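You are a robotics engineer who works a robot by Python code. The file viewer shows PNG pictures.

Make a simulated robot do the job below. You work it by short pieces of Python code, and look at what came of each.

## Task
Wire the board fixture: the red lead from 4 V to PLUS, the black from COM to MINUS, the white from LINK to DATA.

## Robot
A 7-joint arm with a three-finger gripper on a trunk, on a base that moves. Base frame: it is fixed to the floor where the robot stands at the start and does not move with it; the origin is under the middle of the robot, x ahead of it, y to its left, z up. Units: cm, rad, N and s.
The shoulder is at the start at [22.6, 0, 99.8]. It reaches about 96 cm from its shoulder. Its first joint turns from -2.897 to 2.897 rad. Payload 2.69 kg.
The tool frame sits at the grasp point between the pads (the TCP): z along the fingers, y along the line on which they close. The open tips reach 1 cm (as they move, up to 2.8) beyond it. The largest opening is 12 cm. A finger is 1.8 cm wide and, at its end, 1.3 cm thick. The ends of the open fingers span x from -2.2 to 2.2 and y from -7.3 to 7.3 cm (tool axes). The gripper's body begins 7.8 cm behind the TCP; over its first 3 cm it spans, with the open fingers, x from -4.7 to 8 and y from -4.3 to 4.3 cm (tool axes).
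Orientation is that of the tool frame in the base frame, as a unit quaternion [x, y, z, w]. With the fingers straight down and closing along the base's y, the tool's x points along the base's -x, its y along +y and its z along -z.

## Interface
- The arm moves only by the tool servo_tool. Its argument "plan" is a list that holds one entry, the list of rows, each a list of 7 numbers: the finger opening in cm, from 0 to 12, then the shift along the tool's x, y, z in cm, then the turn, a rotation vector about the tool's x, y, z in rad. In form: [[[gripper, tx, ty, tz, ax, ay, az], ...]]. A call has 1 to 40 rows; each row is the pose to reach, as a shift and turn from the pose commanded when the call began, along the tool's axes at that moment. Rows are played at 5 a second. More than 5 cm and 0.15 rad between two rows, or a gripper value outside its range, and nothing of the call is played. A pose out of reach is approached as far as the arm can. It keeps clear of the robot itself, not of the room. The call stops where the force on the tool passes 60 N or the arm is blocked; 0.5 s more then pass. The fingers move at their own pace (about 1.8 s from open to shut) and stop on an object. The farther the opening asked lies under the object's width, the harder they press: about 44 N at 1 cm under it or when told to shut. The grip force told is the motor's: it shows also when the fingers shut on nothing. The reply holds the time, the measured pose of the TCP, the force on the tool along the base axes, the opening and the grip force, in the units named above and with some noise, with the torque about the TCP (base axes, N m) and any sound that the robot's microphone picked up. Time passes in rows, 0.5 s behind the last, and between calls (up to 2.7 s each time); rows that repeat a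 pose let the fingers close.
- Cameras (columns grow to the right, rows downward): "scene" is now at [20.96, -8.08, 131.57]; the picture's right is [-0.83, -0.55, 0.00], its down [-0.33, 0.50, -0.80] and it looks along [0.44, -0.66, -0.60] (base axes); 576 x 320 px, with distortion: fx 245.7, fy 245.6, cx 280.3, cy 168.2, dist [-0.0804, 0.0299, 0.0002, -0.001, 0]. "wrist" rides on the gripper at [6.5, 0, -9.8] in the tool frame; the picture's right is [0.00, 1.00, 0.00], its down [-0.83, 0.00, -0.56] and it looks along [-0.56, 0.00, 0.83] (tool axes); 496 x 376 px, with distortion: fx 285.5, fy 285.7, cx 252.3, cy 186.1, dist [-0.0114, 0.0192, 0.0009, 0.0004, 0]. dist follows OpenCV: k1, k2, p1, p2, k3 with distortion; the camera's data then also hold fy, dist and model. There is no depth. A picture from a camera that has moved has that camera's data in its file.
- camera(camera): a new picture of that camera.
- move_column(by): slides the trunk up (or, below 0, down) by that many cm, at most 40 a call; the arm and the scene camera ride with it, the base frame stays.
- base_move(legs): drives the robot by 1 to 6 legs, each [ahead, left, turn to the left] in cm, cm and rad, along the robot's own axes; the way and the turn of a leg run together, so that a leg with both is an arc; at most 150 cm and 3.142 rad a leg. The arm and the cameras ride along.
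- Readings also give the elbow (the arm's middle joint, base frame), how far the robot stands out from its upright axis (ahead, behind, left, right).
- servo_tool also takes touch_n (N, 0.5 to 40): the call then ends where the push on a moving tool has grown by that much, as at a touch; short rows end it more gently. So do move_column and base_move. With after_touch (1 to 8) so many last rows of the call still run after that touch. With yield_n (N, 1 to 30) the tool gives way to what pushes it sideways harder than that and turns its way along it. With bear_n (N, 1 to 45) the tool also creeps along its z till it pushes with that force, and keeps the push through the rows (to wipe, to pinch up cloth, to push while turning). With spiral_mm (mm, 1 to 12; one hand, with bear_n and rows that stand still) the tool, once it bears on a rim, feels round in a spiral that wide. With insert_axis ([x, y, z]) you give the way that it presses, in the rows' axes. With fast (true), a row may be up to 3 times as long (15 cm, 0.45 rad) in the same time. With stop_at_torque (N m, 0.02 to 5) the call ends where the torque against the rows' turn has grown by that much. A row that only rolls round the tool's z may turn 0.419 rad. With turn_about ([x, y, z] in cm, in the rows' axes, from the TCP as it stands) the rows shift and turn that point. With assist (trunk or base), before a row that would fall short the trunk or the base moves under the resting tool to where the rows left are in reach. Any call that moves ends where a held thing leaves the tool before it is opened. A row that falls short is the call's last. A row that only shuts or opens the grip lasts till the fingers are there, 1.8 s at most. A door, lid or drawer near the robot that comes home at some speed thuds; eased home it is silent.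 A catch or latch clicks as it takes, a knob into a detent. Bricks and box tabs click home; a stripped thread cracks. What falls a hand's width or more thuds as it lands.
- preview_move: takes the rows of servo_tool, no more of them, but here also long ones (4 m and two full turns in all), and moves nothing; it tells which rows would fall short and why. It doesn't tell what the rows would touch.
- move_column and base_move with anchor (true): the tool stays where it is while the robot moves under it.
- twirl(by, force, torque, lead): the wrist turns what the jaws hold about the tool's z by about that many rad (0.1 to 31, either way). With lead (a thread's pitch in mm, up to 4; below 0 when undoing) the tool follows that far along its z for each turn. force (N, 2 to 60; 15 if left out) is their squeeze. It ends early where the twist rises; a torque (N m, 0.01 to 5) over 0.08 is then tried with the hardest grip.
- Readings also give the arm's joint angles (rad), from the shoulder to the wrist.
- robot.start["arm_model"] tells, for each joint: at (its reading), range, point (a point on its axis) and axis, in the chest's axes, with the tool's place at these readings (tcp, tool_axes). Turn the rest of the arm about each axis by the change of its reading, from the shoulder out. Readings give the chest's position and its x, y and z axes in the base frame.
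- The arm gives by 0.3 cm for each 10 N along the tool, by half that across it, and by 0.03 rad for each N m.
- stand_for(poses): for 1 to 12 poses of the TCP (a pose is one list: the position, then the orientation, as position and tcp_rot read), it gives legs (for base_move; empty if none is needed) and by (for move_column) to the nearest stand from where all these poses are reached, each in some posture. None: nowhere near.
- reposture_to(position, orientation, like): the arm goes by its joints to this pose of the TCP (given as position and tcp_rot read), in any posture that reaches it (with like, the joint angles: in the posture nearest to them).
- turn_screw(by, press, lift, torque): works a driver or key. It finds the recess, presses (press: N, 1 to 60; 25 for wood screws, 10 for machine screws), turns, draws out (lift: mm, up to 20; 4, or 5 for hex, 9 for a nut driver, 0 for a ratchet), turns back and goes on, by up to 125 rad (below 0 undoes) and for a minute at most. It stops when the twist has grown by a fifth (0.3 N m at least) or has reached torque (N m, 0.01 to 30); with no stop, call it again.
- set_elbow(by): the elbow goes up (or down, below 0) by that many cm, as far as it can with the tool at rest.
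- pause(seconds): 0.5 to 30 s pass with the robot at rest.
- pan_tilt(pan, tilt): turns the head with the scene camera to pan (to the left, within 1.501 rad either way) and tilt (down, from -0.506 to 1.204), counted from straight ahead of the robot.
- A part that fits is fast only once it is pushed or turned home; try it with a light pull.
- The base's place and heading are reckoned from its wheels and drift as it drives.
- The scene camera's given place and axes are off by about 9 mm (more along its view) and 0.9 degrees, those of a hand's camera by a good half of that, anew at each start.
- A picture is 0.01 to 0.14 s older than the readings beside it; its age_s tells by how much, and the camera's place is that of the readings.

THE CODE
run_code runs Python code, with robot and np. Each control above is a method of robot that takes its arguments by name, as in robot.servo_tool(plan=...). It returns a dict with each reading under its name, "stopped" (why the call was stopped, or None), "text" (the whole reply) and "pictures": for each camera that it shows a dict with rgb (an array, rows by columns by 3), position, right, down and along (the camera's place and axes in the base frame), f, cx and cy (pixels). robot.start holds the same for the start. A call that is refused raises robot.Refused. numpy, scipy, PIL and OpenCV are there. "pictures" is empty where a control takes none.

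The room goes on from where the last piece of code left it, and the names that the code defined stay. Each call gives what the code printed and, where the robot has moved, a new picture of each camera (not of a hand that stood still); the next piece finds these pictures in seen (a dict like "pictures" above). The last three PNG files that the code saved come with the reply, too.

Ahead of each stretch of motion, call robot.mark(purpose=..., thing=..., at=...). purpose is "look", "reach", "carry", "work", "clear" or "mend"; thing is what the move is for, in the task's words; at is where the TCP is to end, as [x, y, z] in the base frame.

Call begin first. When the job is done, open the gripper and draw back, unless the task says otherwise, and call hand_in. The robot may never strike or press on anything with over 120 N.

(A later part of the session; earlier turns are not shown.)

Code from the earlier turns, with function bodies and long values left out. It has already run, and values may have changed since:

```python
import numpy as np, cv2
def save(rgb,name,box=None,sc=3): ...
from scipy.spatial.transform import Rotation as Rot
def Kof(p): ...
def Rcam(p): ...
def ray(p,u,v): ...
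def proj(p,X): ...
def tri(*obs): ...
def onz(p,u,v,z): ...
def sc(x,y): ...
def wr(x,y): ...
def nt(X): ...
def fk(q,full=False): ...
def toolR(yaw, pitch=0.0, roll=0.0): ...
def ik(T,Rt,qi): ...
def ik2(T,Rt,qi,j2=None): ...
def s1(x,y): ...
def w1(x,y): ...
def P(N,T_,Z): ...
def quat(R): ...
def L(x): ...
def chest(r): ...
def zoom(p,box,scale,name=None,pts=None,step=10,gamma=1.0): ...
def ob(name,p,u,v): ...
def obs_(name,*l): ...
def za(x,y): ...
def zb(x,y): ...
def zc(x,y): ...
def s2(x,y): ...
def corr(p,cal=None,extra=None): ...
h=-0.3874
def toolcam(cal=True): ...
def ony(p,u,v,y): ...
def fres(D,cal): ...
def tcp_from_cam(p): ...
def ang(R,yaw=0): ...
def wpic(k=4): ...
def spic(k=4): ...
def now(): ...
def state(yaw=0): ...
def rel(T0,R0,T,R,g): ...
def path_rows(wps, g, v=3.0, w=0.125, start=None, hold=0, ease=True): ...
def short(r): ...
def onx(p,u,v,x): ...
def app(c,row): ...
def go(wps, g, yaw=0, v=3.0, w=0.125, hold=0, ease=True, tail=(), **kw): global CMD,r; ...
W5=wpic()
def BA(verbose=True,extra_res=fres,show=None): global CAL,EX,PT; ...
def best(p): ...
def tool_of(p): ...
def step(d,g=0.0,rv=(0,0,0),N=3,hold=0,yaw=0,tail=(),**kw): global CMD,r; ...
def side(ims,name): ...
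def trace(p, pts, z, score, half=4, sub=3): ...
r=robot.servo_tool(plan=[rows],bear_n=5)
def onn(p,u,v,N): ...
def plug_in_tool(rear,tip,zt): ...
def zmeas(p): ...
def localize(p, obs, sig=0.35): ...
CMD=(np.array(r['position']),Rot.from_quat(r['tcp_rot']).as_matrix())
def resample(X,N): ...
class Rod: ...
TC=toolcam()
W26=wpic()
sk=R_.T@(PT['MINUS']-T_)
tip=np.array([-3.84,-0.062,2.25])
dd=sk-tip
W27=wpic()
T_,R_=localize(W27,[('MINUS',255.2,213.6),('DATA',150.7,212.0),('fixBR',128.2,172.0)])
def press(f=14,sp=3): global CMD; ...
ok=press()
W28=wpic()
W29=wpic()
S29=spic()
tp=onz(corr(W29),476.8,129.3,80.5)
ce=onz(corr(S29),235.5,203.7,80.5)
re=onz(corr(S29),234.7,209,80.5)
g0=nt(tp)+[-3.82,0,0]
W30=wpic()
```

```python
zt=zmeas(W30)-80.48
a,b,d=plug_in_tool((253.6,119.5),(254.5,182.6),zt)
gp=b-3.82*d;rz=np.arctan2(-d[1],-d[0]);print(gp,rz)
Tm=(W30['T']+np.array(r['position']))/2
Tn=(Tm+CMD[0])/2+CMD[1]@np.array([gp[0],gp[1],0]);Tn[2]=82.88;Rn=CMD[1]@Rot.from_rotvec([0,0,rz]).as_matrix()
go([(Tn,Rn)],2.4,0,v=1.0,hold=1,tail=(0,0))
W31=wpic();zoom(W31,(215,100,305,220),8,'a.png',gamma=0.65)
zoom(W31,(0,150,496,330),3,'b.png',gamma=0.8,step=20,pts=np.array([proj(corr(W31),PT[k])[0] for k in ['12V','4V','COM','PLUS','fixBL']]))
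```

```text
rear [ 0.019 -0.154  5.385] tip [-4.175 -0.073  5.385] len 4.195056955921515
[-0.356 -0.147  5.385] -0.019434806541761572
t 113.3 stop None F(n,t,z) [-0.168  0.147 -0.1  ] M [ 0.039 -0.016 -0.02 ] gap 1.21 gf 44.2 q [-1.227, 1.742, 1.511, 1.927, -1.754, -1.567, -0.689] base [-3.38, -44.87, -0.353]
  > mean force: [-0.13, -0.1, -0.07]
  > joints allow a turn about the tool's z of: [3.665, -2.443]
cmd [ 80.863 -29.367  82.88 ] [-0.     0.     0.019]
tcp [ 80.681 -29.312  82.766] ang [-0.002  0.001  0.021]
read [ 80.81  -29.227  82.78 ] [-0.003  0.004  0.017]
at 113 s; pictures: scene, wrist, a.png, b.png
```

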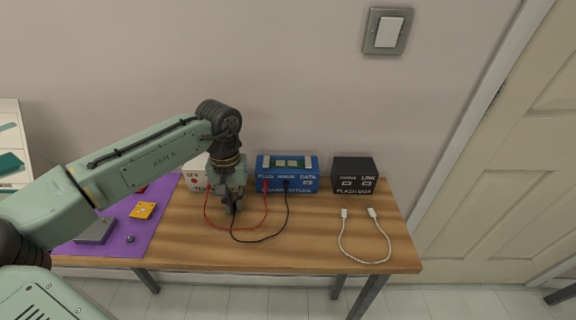

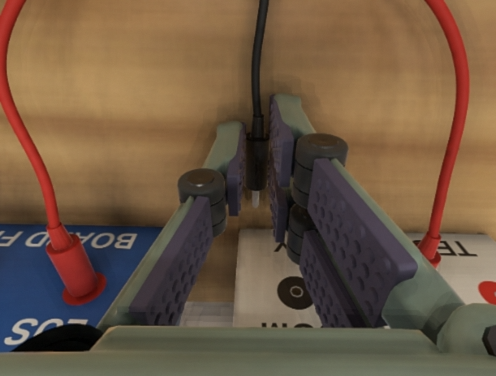

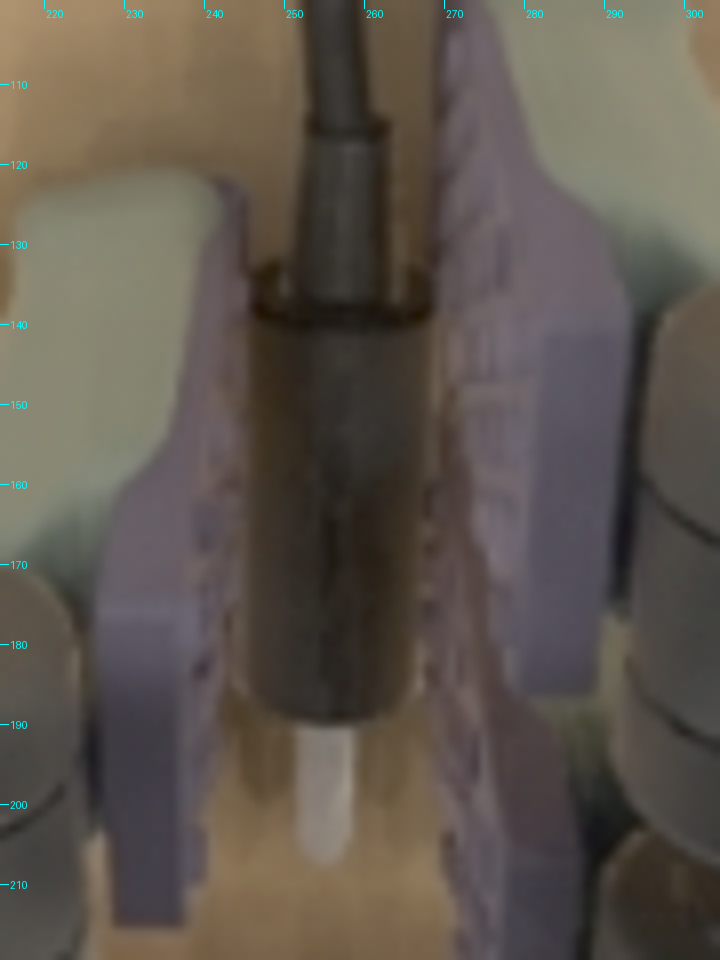

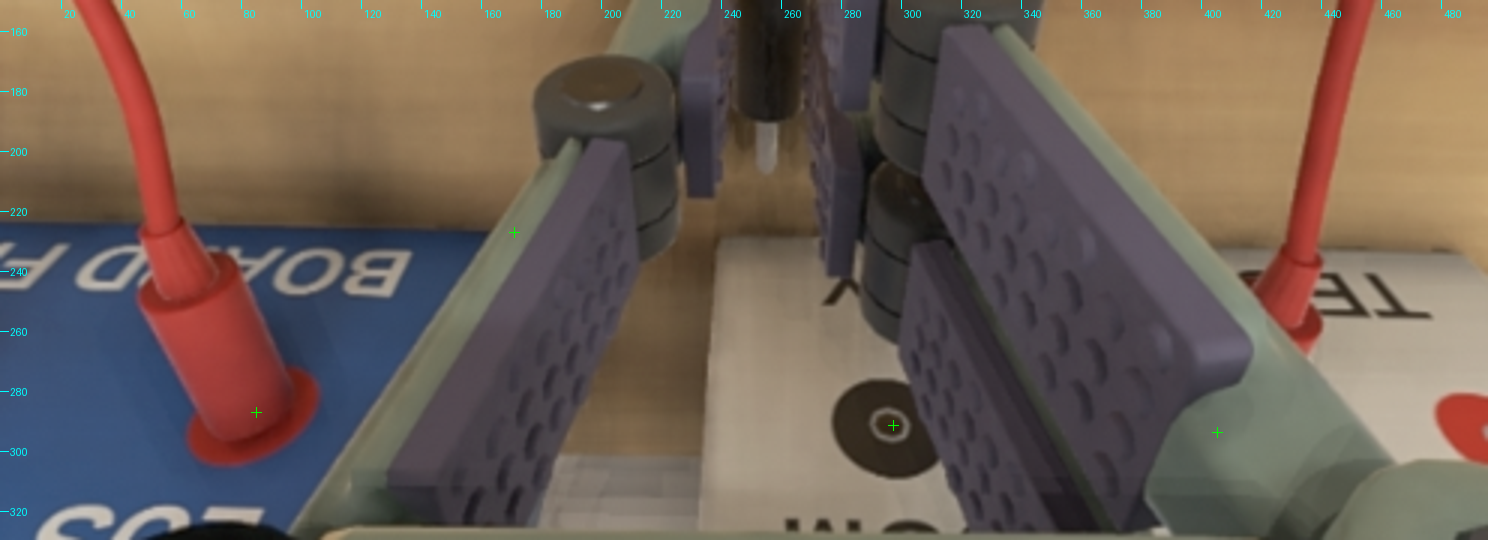

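```python
tip=onz(TC,255.2,207.3,2.29);print(tip)
robot.mark(purpose='carry',thing='black lead to COM',at=L(P(82.0,-27.27,86.68)))
go([(P(80.8,-28.8,85),toolR(h+0.015)),(P(81.3,-27.4,86.5),toolR(h+0.012)),(P(82.0,-27.27,86.68),toolR(h+0.012))],0.0,0,v=1.2,hold=2)
W32=wpic();zoom(W32,(195,150,315,260),9,'a.png',gamma=0.7,pts=proj(corr(W32),PT['COM']))
zoom(W32,(0,120,496,300),3,'b.png',gamma=0.8,step=20,pts=np.array([proj(corr(W32),PT[k])[0] for k in ['12V','4V','COM','PLUS','fixBL','supTR','fixTL']]))
```

```text
[-3.753 -0.036  2.29 ]
t 115.2 stop None F(n,t,z) [ 0.542 -0.535 -0.7  ] M [-0.005 -0.013  0.01 ] gap 1.21 gf 44.2 q [-1.227, 1.78, 1.456, 1.84, -1.805, -1.625, -0.616] base [-3.38, -44.87, -0.353]
  > mean force: [-0.07, 0.12, 0.4]
  > joints allow a turn about the tool's z of: [3.491, -2.443]
cmd [ 82.   -27.27  86.68] [-0.    -0.     0.012]
tcp [ 81.755 -27.276  86.572] ang [-0.001 -0.     0.022]
read [ 81.975 -27.186  86.73 ] [-0.002  0.002  0.015]
at 115 s; pictures: scene, wrist, a.png, b.png
```

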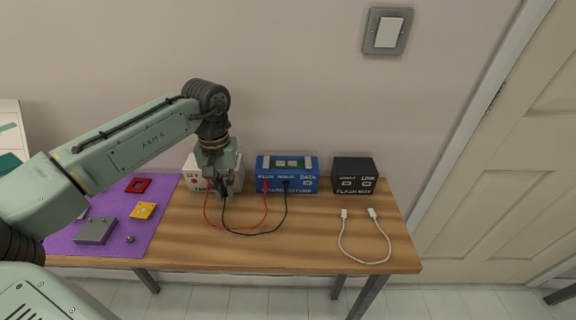

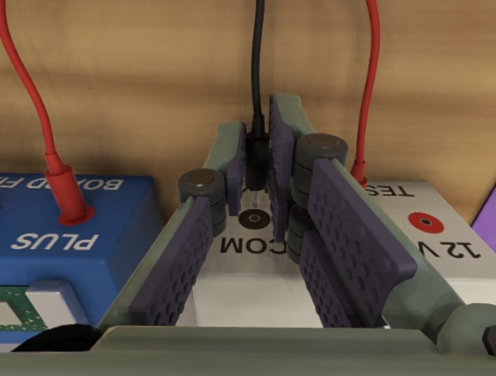

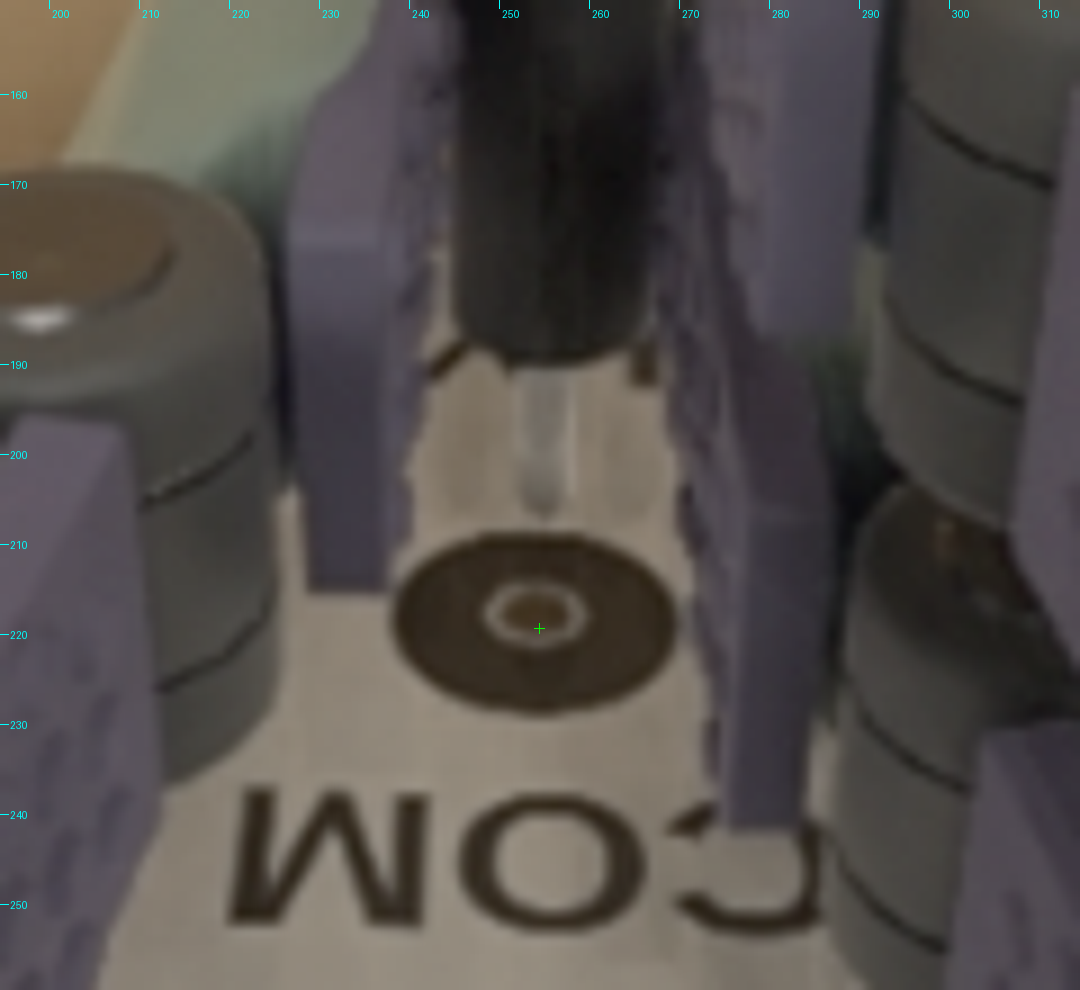

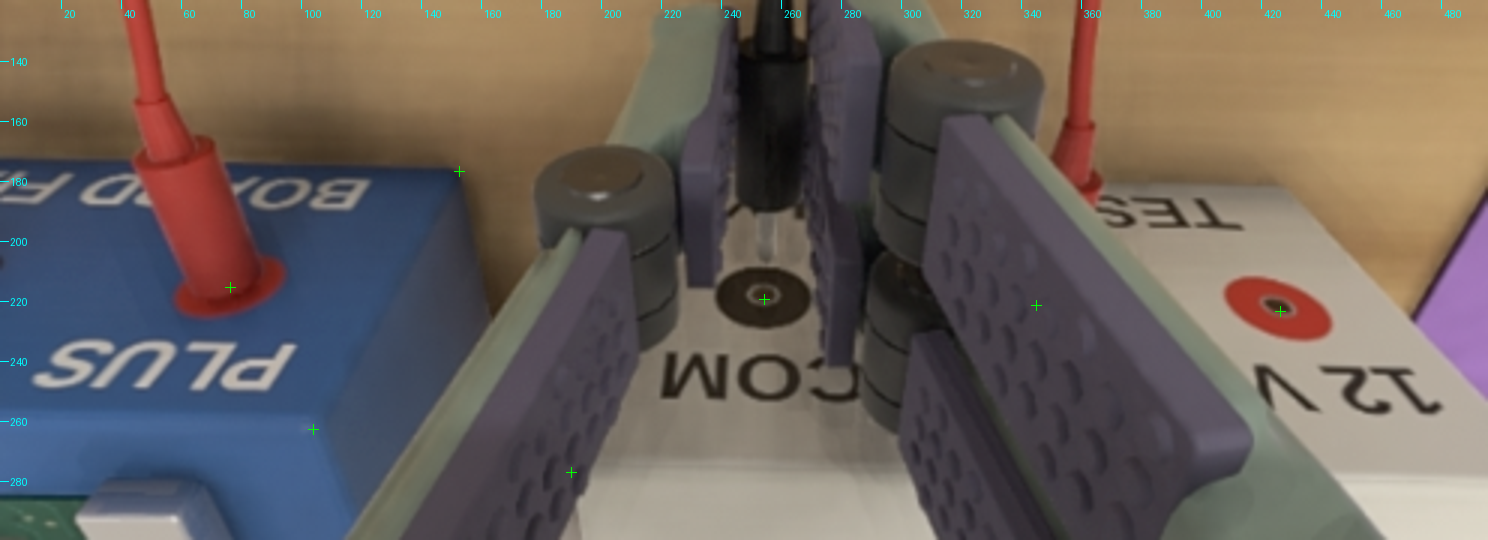

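```python
T_,R_=localize(W32,[('COM',253.9,217.7),('12V',425.4,221.7),('fixBL',152.5,175.8)])
dd=R_.T@(PT['COM']-T_)-tip;print(nt(T_),dd)
robot.mark(purpose='work',thing='black lead into COM',at=L(P(84.1,-27.3,86.65)))
step([float(dd[0])+0.25,float(dd[1]),float(np.clip(dd[2],-.1,.1))*0.5],N=2)
ok=press();W33=wpic()
if ok: step([0.27,0,0],N=5,hold=2,touch_n=10)
W34=wpic();side([zoom(W33,(215,120,295,240),7,gamma=0.6),zoom(W34,(215,120,295,240),7,gamma=0.6)],'a.png')
S34=spic(6);zoom(S34,(320,165,425,275),10,'c.png',gamma=0.9)
```

```text
res [ 0.    0.21  0.02 -0.04 -0.   -0.13] corr [ 0.036  0.008  0.063  0.    -0.001 -0.   ]
[ 81.794 -27.249  86.64 ] [-0.782 -0.065  0.045]
t 115.9 stop None F(n,t,z) [-0.682 -0.71   1.4  ] M [-0.009 -0.004  0.01 ] gap 1.21 gf 44.0 q [-1.211, 1.778, 1.459, 1.82, -1.803, -1.628, -0.613] base [-3.38, -44.87, -0.353]
  > joints allow a turn about the tool's z of: [3.491, -2.443]
cmd [ 82.533 -27.329  86.657] read [ 82.424 -27.305  86.7  ] [-0.001  0.004  0.017]
t 126.0 stop stopped in row 3: it sank and bears again, or is held from two sides; the commanded pose is now the measured one F(n,t,z) [-5.3    1.078  1.8  ] M [ 0.026 -0.011  0.03 ] gap 1.21 gf 44.0 q [-1.129, 1.784, 1.477, 1.731, -1.785, -1.688, -0.602] base [-3.36, -44.88, -0.353]
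  > mean force: [-6.21, 3.29, -0.12]
  > joints allow a turn about the tool's z of: [3.491, -2.443]
  > the tool went since the first touch: [0.63, -0.34, 0.12]
  > heard: snap
  > stopped in row 3: it sank and bears again, or is held from two sides; the commanded pose is now the measured one
cmd [ 84.241 -27.233  86.92 ] read [ 84.241 -27.233  86.92 ] [0.044 0.045 0.015]
t 127.6 stop None F(n,t,z) [ 6.171 -0.83   2.2  ] M [ 0.041 -0.232 -0.02 ] gap 1.21 gf 43.9 q [-1.138, 1.78, 1.473, 1.744, -1.778, -1.681, -0.606] base [-3.37, -44.87, -0.353]
  > mean force: [5.36, -1.76, 1.52]
  > joints allow a turn about the tool's z of: [3.491, -2.443]
cmd [ 83.971 -27.238  86.932] read [ 84.209 -27.235  86.88 ] [0.042 0.033 0.013]
at 128 s; pictures: scene, wrist, a.png, c.png
```

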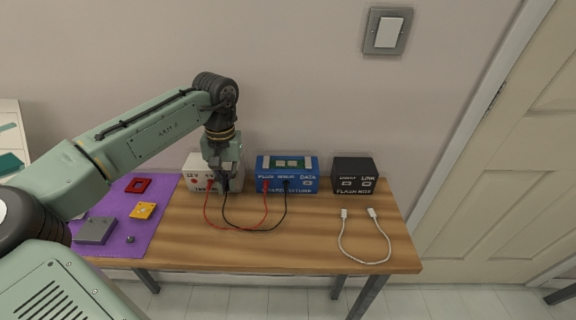

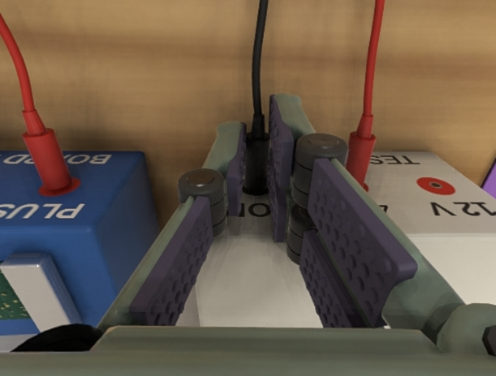

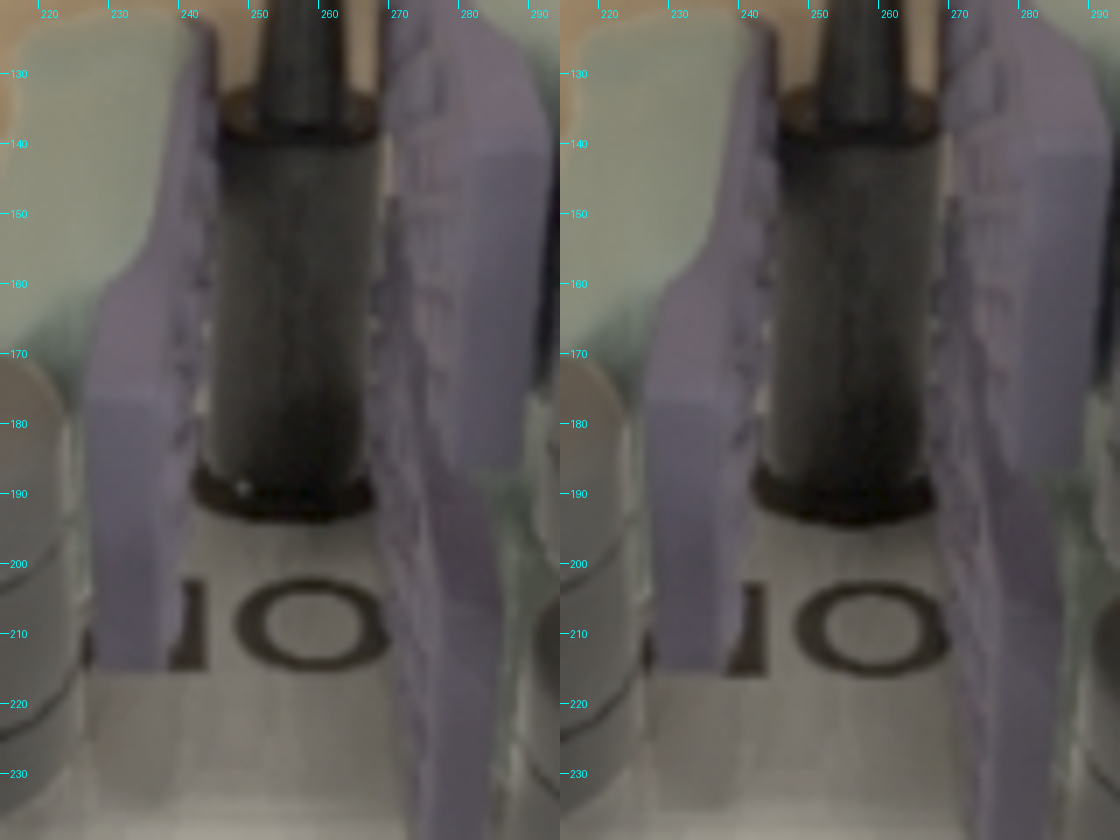

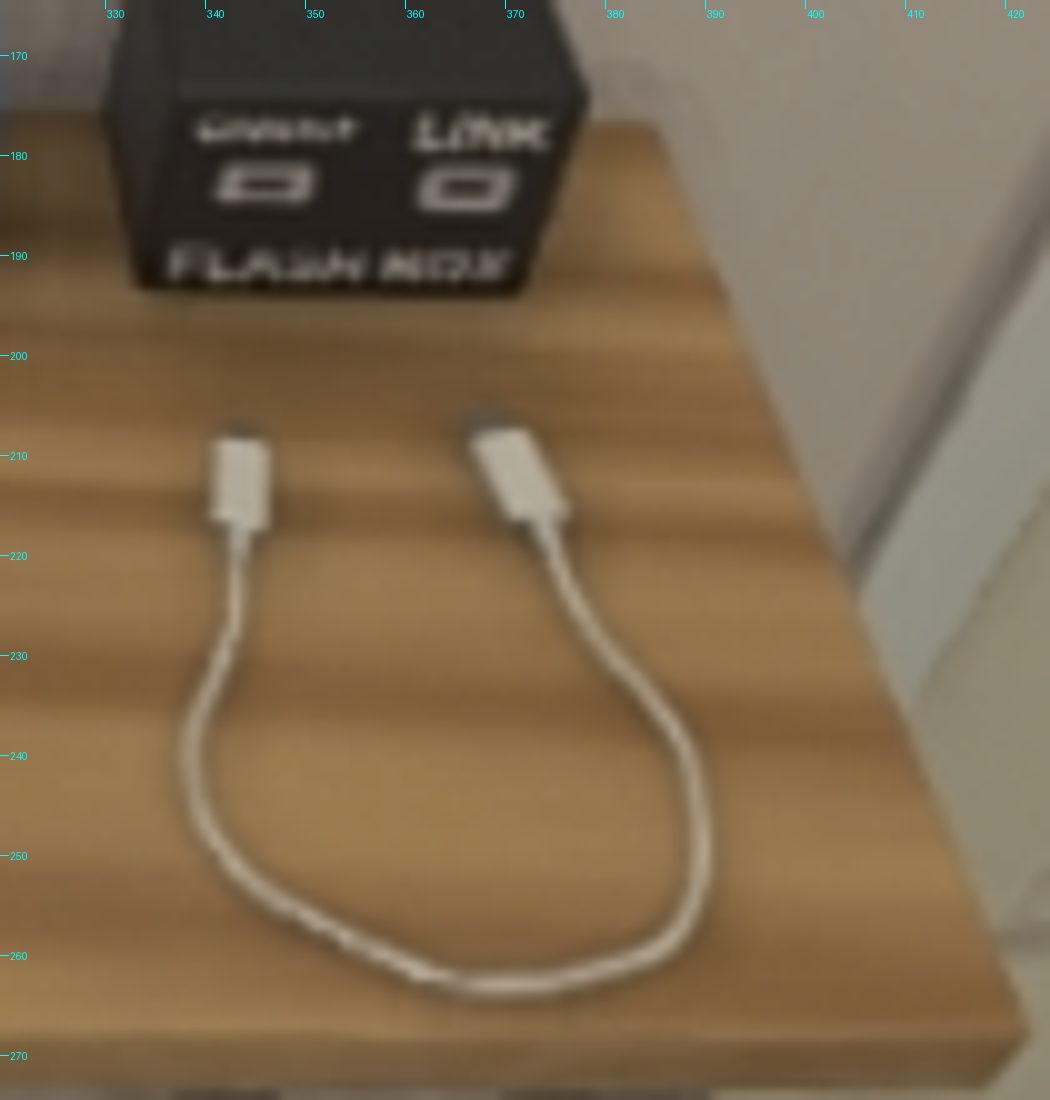

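```python
CS=corr(S34)
fa=nt(onz(CS,369.4,207.6,80.7));ra=nt(onz(CS,373.4,215.8,80.7));print(fa,ra)
print(nt(onz(CS,343.7,208.4,80.6)),nt(onz(CS,343.4,216.6,80.6)))
ya=np.arctan2(*(fa-ra)[[1,0]]);print(np.degrees(ya))
ga=fa-2.35*np.array([np.cos(ya),np.sin(ya),0])
robot.mark(purpose='clear',thing='black lead in COM',at=L(P(83,-27.3,89.5)))
step([0,0,0],g=2.3,N=1)
robot.mark(purpose='reach',thing='white lead',at=L(P(ga[0],ga[1],82.8)))
go([(P(83,-27.4,89.5),toolR(h)),(P(80,-40,91),toolR(h+ya*.3)),(P(78,-57,89.5),toolR(h+ya*.8)),(P(ga[0],ga[1],85.6),toolR(h+ya))],lambda a:2.3 if a<0.15 else 2.9,ya,v=3.2,hold=1)
W35=wpic();zoom(W35,(205,75,315,200),8,'a.png',gamma=0.9)
zoom(W35,(150,200,420,335),5,'b.png',gamma=0.8,pts=np.array([proj(corr(W35),PT[k])[0] for k in ['LINK','CHARGE','flashBL','flashBR']]))
```

```text
[ 81.056 -64.326  80.7  ] [ 78.396 -64.708  80.7  ]
[ 80.76  -57.554  80.6  ] [ 78.111 -57.046  80.6  ]
8.183272869342046
t 128.8 stop None F(n,t,z) [-0.278 -0.113  0.3  ] M [ 0.037  0.015 -0.03 ] gap 2.33 gf 0.1 q [-1.138, 1.78, 1.471, 1.745, -1.777, -1.681, -0.606] base [-3.38, -44.87, -0.353]
  > mean force: [-0.14, -0.29, 0.18]
  > joints allow a turn about the tool's z of: [3.491, -2.443]
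cmd [ 83.971 -27.238  86.932] read [ 84.209 -27.235  86.87 ] [0.043 0.031 0.013]
t 132.2 stop None F(n,t,z) [ 0.724  0.079 -0.4  ] M [0.037 0.015 0.   ] gap 2.93 gf 0.1 q [-0.426, 1.826, 1.518, 1.852, -1.831, -1.548, -1.536] base [-3.38, -44.87, -0.353]
  > joints allow a turn about the tool's z of: [4.538, -1.571]
cmd [ 78.73 -64.66  85.6 ] [-0. -0.  0.]
tcp [ 78.517 -64.977  85.634] ang [-0.002 -0.002 -0.   ]
read [ 78.585 -64.75   85.74 ] [-0.002 -0.001 -0.002]
at 132 s; pictures: scene, wrist, a.png, b.png
```

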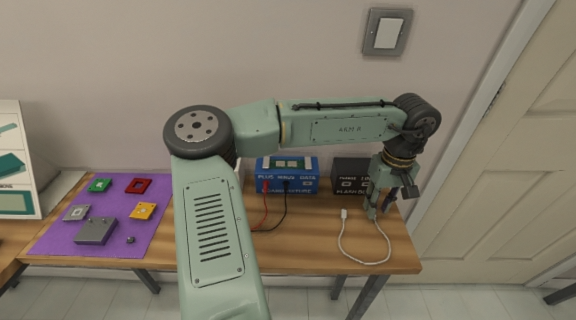

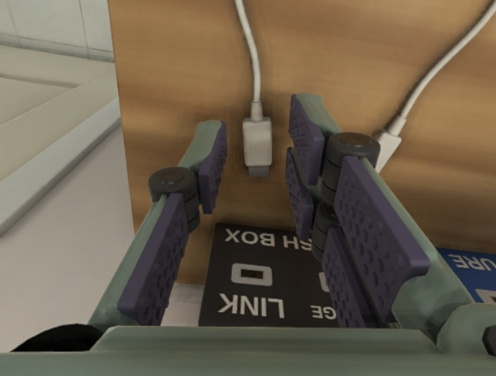

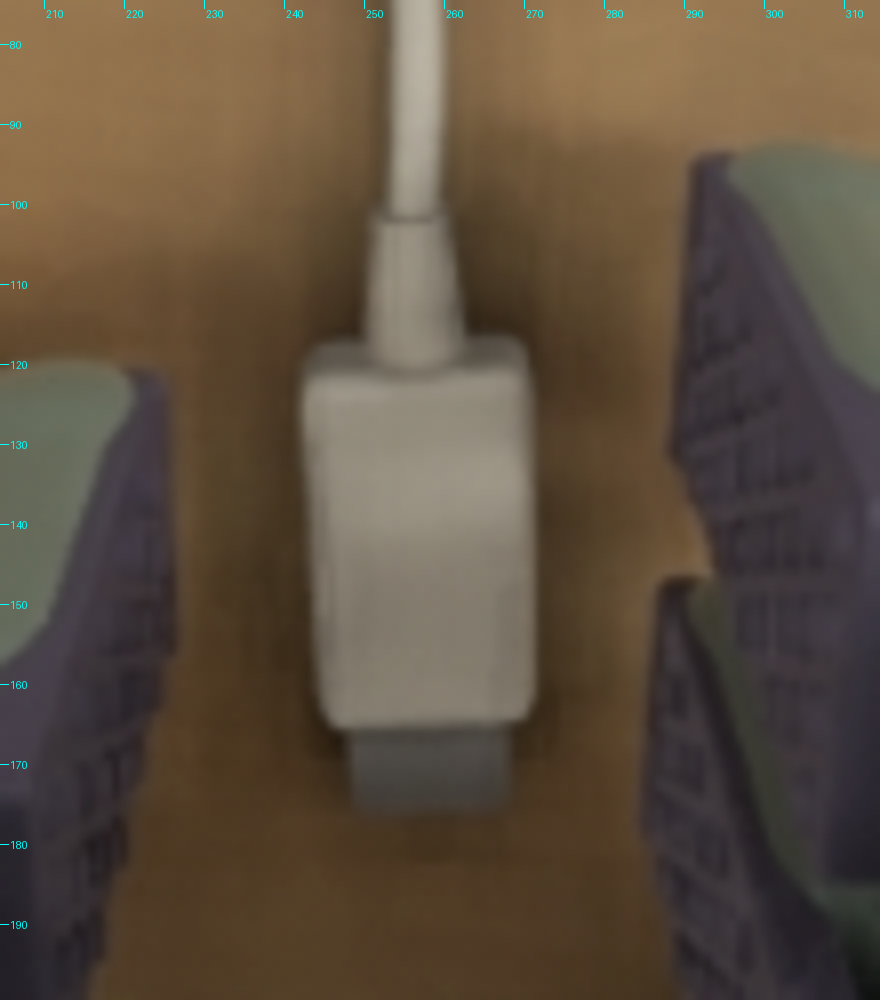

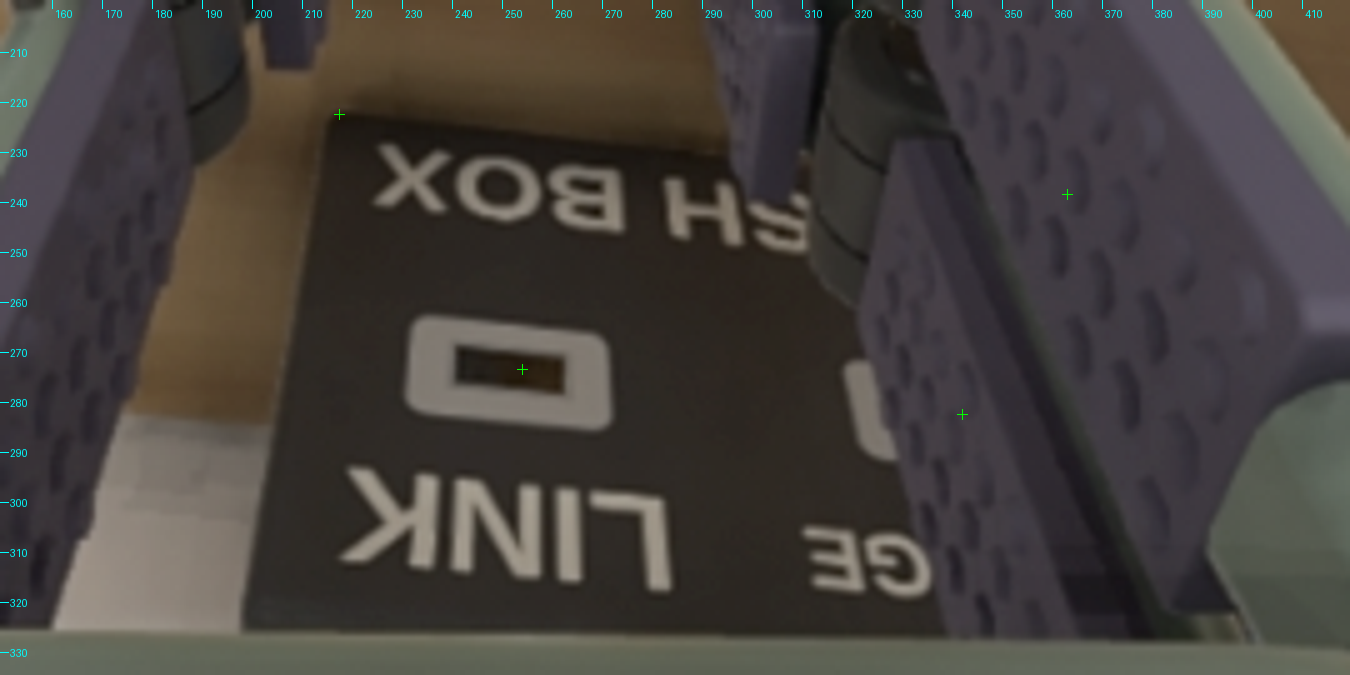

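```python
zb_=zmeas(W35)-79.92
for th_ in (0.7,0.8,0.9):
    c=[onz(TC,*p_,zb_-th_) for p_ in [(242.3,121.3),(270.7,120.7),(244.2,165.3),(271.3,164.3)]];print(th_,np.array(c)[:,:2].round(2).tolist())
print('bottom rear',onz(TC,256.5,116.6,zb_))
print('shell',[onz(TC,*p_,zb_-0.62)[:2] for p_ in [(248.4,176),(268.2,175.7)]])
C=corr(W35);print('slot',[nt(onn(C,*p_,86.44)) for p_ in [(240.5,268.3),(262.4,270.4),(240.3,276.2),(262.5,278.6)]])
C=best(W27);print('DATA slot',[nt(onn(C,*p_,86.38)) for p_ in [(143.3,209.8),(160.5,210.1),(141,214.1),(158.8,214.4)]])
C=best(W5);print('A top earlier',[nt(onz(C,*p_,80.72)) for p_ in [(291.5,37),(322.7,37),(287.5,89.5),(316.3,89.5)]],nt(onz(C,306,32.7,79.92)))
ob('LINK',W35,251.4,273.3);ob('flashBR',W35,215.3,222.2)
```

```text
0.7 [[0.03, -0.77], [0.08, 0.78], [-2.73, -0.7], [-2.65, 0.92]]
0.8 [[0.07, -0.77], [0.11, 0.78], [-2.68, -0.7], [-2.6, 0.92]]
0.9 [[0.11, -0.76], [0.15, 0.77], [-2.62, -0.7], [-2.54, 0.91]]
bottom rear [0.048 0.009 5.767]
shell [array([-3.537, -0.455]), array([-3.506,  0.77 ])]
slot [array([ 86.44 , -64.739,  84.033]), array([ 86.44 , -63.404,  84.017]), array([ 86.44 , -64.725,  84.611]), array([ 86.44 , -63.411,  84.618])]
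DATA slot [array([ 86.38 , -48.575,  84.143]), array([ 86.38 , -47.631,  84.142]), array([ 86.38 , -48.579,  84.511]), array([ 86.38 , -47.621,  84.509])]
A top earlier [array([ 77.275, -35.385,  80.72 ]), array([ 77.257, -33.845,  80.72 ]), array([ 79.827, -35.381,  80.72 ]), array([ 79.805, -33.817,  80.72 ])] [ 77.151 -34.565  79.92 ]
at 132 s; pictures: none, as the robot has not moved
```

```python
gp=np.array([-0.34,0.02,0]);rz=-0.04
Tm=(W35['T']+np.array(r['position']))/2
Tn=(Tm+CMD[0])/2+CMD[1]@gp;Tn[2]=82.85;Rn=CMD[1]@Rot.from_rotvec([0,0,rz]).as_matrix()
go([(Tn,Rn)],2.9,0,v=1.0,hold=1,tail=(0,0))
W36=wpic();zoom(W36,(215,100,305,220),8,'a.png',gamma=0.65)
zoom(W36,(150,200,420,335),5,'b.png',gamma=0.8,pts=np.array([proj(corr(W36),PT[k])[0] for k in ['LINK','CHARGE','flashBL','flashBR']]))
```

```text
t 134.5 stop None F(n,t,z) [0.072 0.353 0.   ] M [-0.052  0.022  0.01 ] gap 1.6 gf 43.6 q [-0.421, 1.81, 1.573, 1.855, -1.801, -1.503, -1.576] base [-3.38, -44.87, -0.353]
  > mean force: [-0.03, -0.31, 0.08]
  > joints allow a turn about the tool's z of: [4.538, -1.571]
cmd [ 78.974 -64.694  82.85 ] [-0.    -0.     0.183]
tcp [ 78.821 -64.817  82.798] ang [ 0.001 -0.001  0.187]
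read [ 78.95 -64.85  82.82] [-0.     0.002  0.181]
at 135 s; pictures: scene, wrist, a.png, b.png
```

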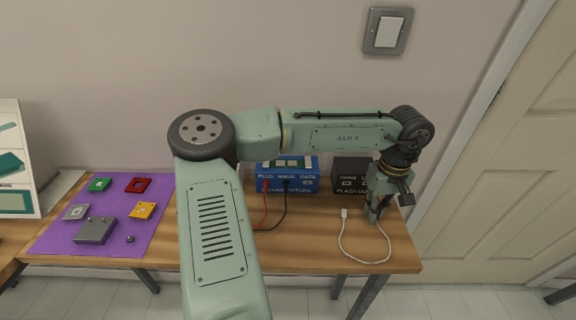

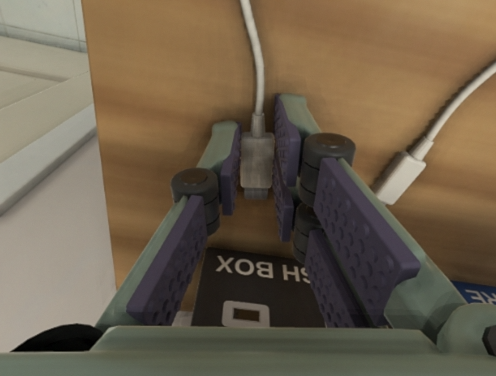

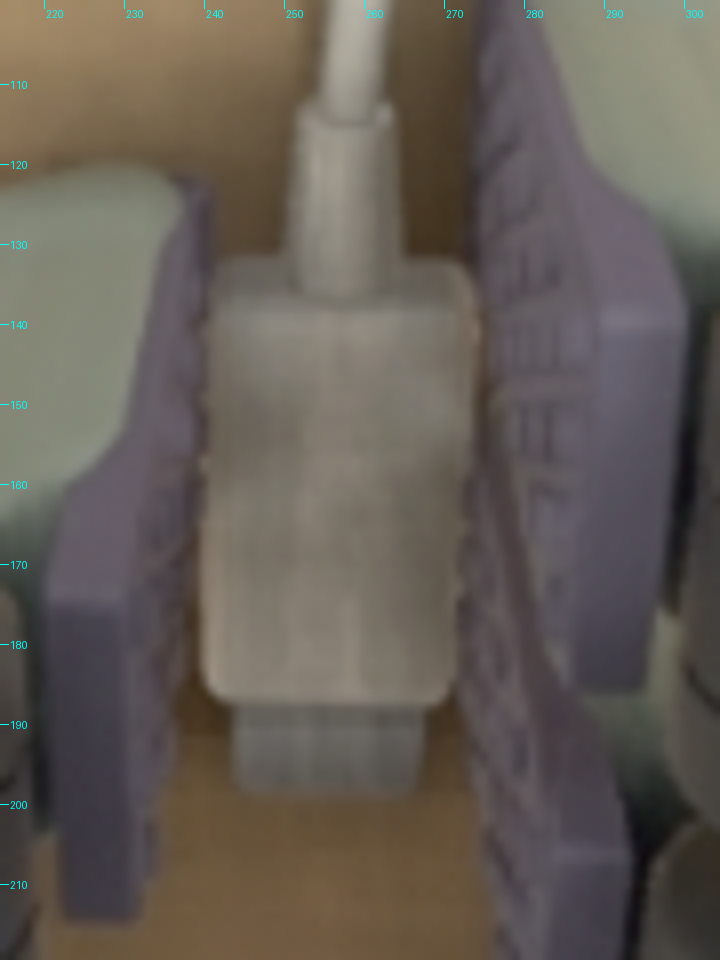

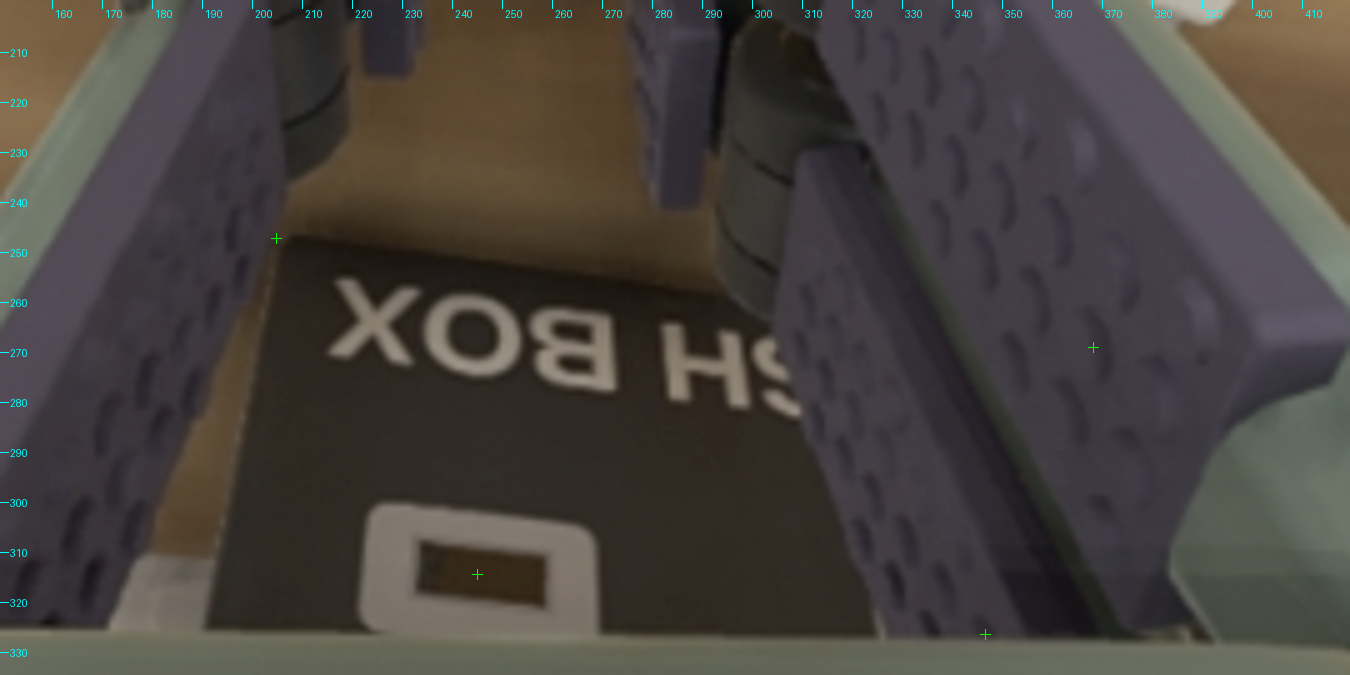

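```python
ob('LINK',W36,246,314.3);ob('flashBR',W36,205.5,246.6)
a=onz(TC,256.9,137.3,2.09);b=onz(TC,255.2,187.4,2.09);c=onz(TC,255,198.8,2.27);print(a,b,c,(c[1]-a[1])/(a[0]-c[0]))
robot.mark(purpose='carry',thing='white lead to LINK',at=L(P(82.5,-63.95,86.87)))
go([(P(79.6,-64.5,85.3),toolR(h+0.12)),(P(81.3,-64.0,86.75),toolR(h+0.03)),(P(82.5,-63.93,86.87),toolR(h+0.012))],0.0,0,v=1.3,hold=2)
W37=wpic(6);zoom(W37,(205,160,305,250),12,'a.png',gamma=0.6,pts=proj(corr(W37),PT['LINK']))
zoom(W37,(140,130,496,310),4,'b.png',gamma=0.7,step=20,pts=np.array([proj(corr(W37),PT[k])[0] for k in ['LINK','CHARGE','flashBL','flashBR','fixBR','DATA']]))
```

```text
[0.417 0.004 2.09 ] [-2.322 -0.049  2.09 ] [-3.17  -0.052  2.27 ] -0.015579810314015258
t 136.4 stop None F(n,t,z) [-0.535 -0.542 -0.7  ] M [-0.007 -0.035  0.01 ] gap 1.6 gf 43.8 q [-0.41, 1.829, 1.513, 1.719, -1.836, -1.585, -1.297] base [-3.38, -44.87, -0.353]
  > mean force: [0.06, 0.37, -0.57]
  > joints allow a turn about the tool's z of: [4.189, -1.745]
cmd [ 82.5  -63.93  86.87] [0.    0.    0.012]
tcp [ 82.4   -64.167  86.974] ang [-0.003 -0.002  0.015]
read [ 82.458 -64.077  87.01 ] [-0.002 -0.     0.009]
at 136 s; pictures: scene, wrist, a.png, b.png
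```

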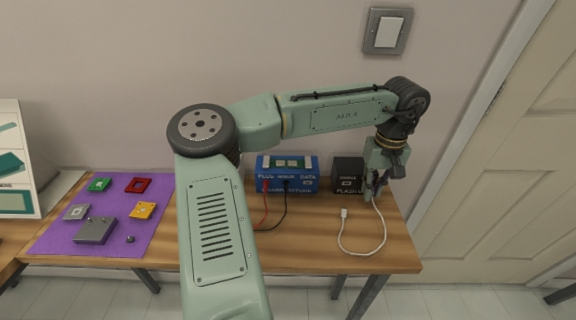

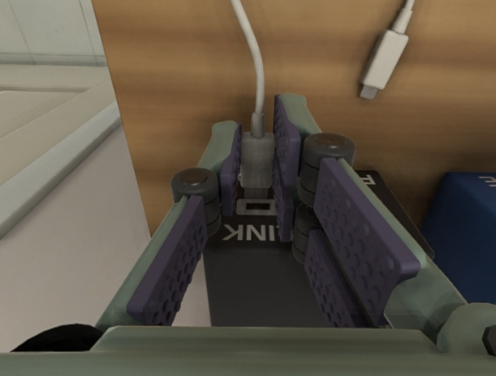

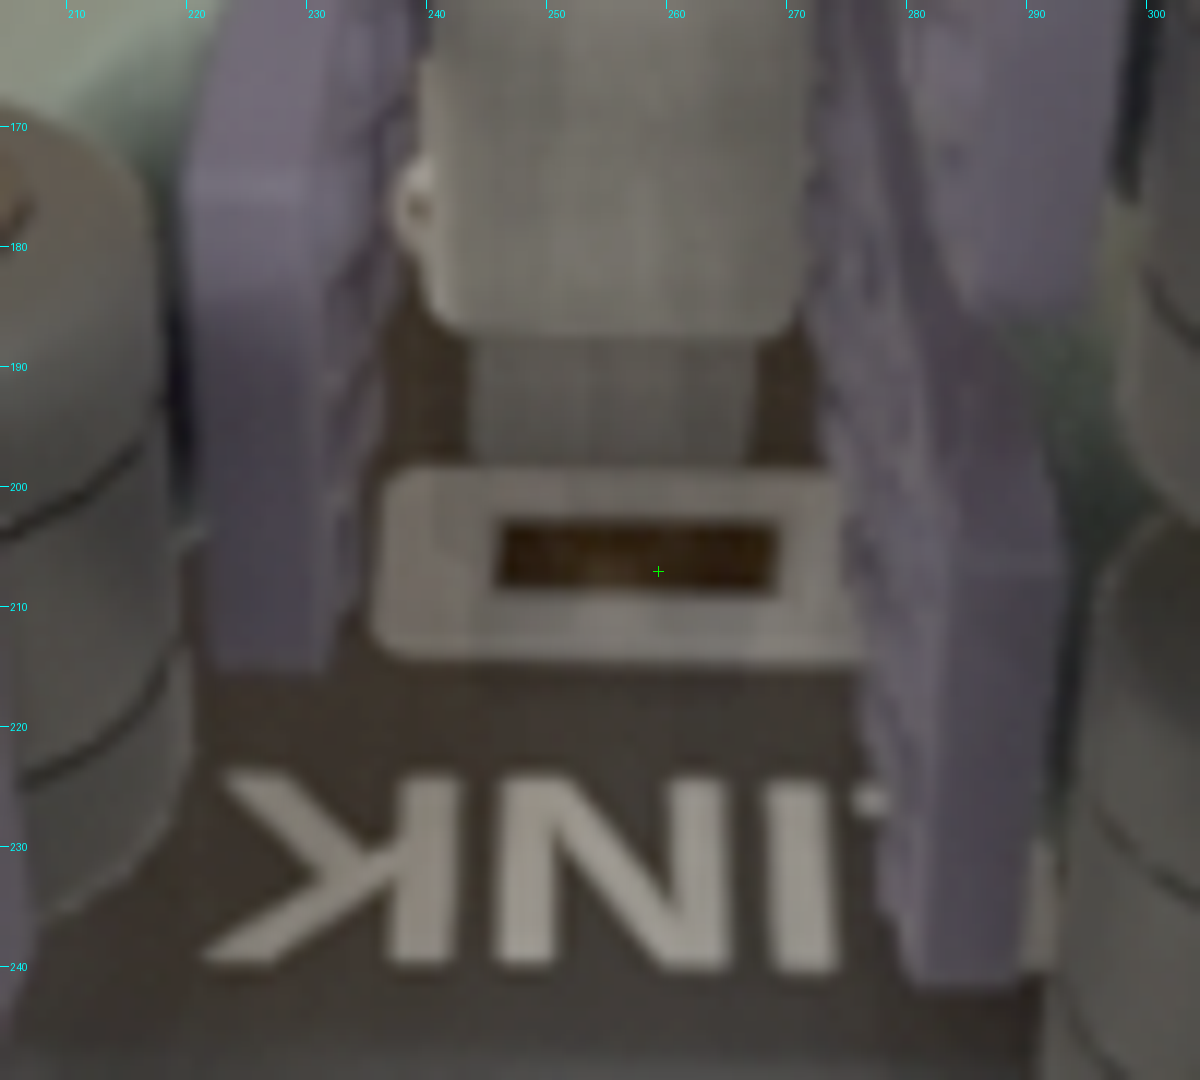

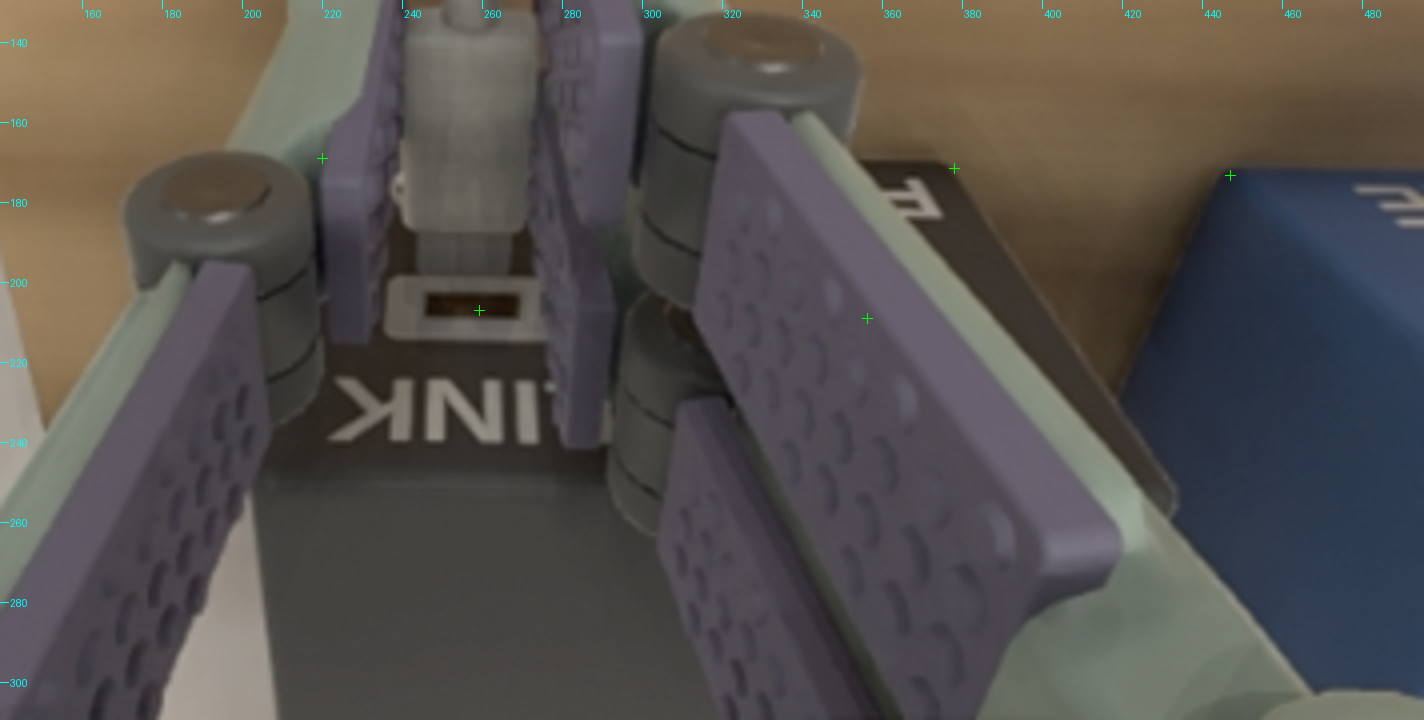

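```python
ob('LINK',W37,257.6,205.7);ob('flashBL',W37,376.7,170.2);ob('fixBR',W37,445.2,171.8)
for p_,l in [(W26,[('MINUS',252.4,227.0),('DATA',149.7,225.3),('fixBR',127.7,184.2),('flashBL',58,182.9)]),(W27,[('MINUS',255.2,213.6),('DATA',150.7,212.0),('fixBR',128.2,172.0)])]:
    for k,u,v in l: ob(k,p_,u,v)
BA(show=['LINK','DATA','flashBL','flashBR','fixBR'])
TC=toolcam()
T_,R_=tool_of(W36);print('grasp',nt(T_),ang(R_))
T_,R_=tool_of(W37);print(nt(T_),ang(R_),'LINK in tool',R_.T@(PT['LINK']-T_),'shell top edge',onz(TC,255,198.8,2.27))
```

```text
cal [-0.133  0.663  0.321 -0.001 -0.004 -0.006] sd [0.03  0.073 0.096 0.002 0.002 0.002]
rms [0.31, 0.23, 0.18, 0.16, 0.11, 0.1, 0.19, 0.12, 0.02, 0.1, 0.14, 0.03, 0.12, 0.05, 0.07]
DATA [ 86.373 -48.156  84.266] [0.049 0.044 0.127]
fixBR [ 86.542 -51.022  79.916] [0.055 0.049 0.131]
LINK [ 86.437 -63.96   84.268] [0.07  0.049 0.127]
flashBL [ 86.515 -55.756  79.948] [0.061 0.05  0.131]
flashBR [ 86.563 -66.609  79.98 ] [0.103 0.067 0.154]
grasp [ 78.835 -64.897  82.771] [ 0.    -0.001  0.186]
[ 82.442 -64.117  87.   ] [-0.002 -0.003  0.015] LINK in tool [-3.988  0.101  2.745] shell top edge [-3.164 -0.053  2.27 ]
at 136 s; pictures: none, as the robot has not moved
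```

```python
robot.mark(purpose='work',thing='white lead into LINK',at=L(P(84.1,-63.96,86.73)))
step([-0.52,0.15,0.2],N=2,hold=1)
W38=wpic(6);state();zoom(W38,(205,160,305,250),12,'a.png',gamma=0.6,pts=proj(corr(W38),PT['LINK']))
zoom(W38,(340,130,496,270),8,'b.png',gamma=0.7,step=10,pts=np.array([proj(corr(W38),PT[k])[0] for k in ['flashBL','fixBR']]))
```

```text
t 137.3 stop None F(n,t,z) [-0.395  0.703  0.3  ] M [-0.003 -0.045 -0.01 ] gap 1.6 gf 43.7 q [-0.412, 1.824, 1.517, 1.707, -1.831, -1.585, -1.285] base [-3.38, -44.87, -0.353]
  > joints allow a turn about the tool's z of: [4.189, -1.745]
cmd [ 83.018 -63.774  86.67 ] read [ 83.096 -63.763  86.68 ] [-0.002  0.002  0.013]
tcp [ 82.961 -63.858  86.685] ang [-0.005  0.001  0.018]
at 137 s; pictures: scene, wrist, a.png, b.png
```

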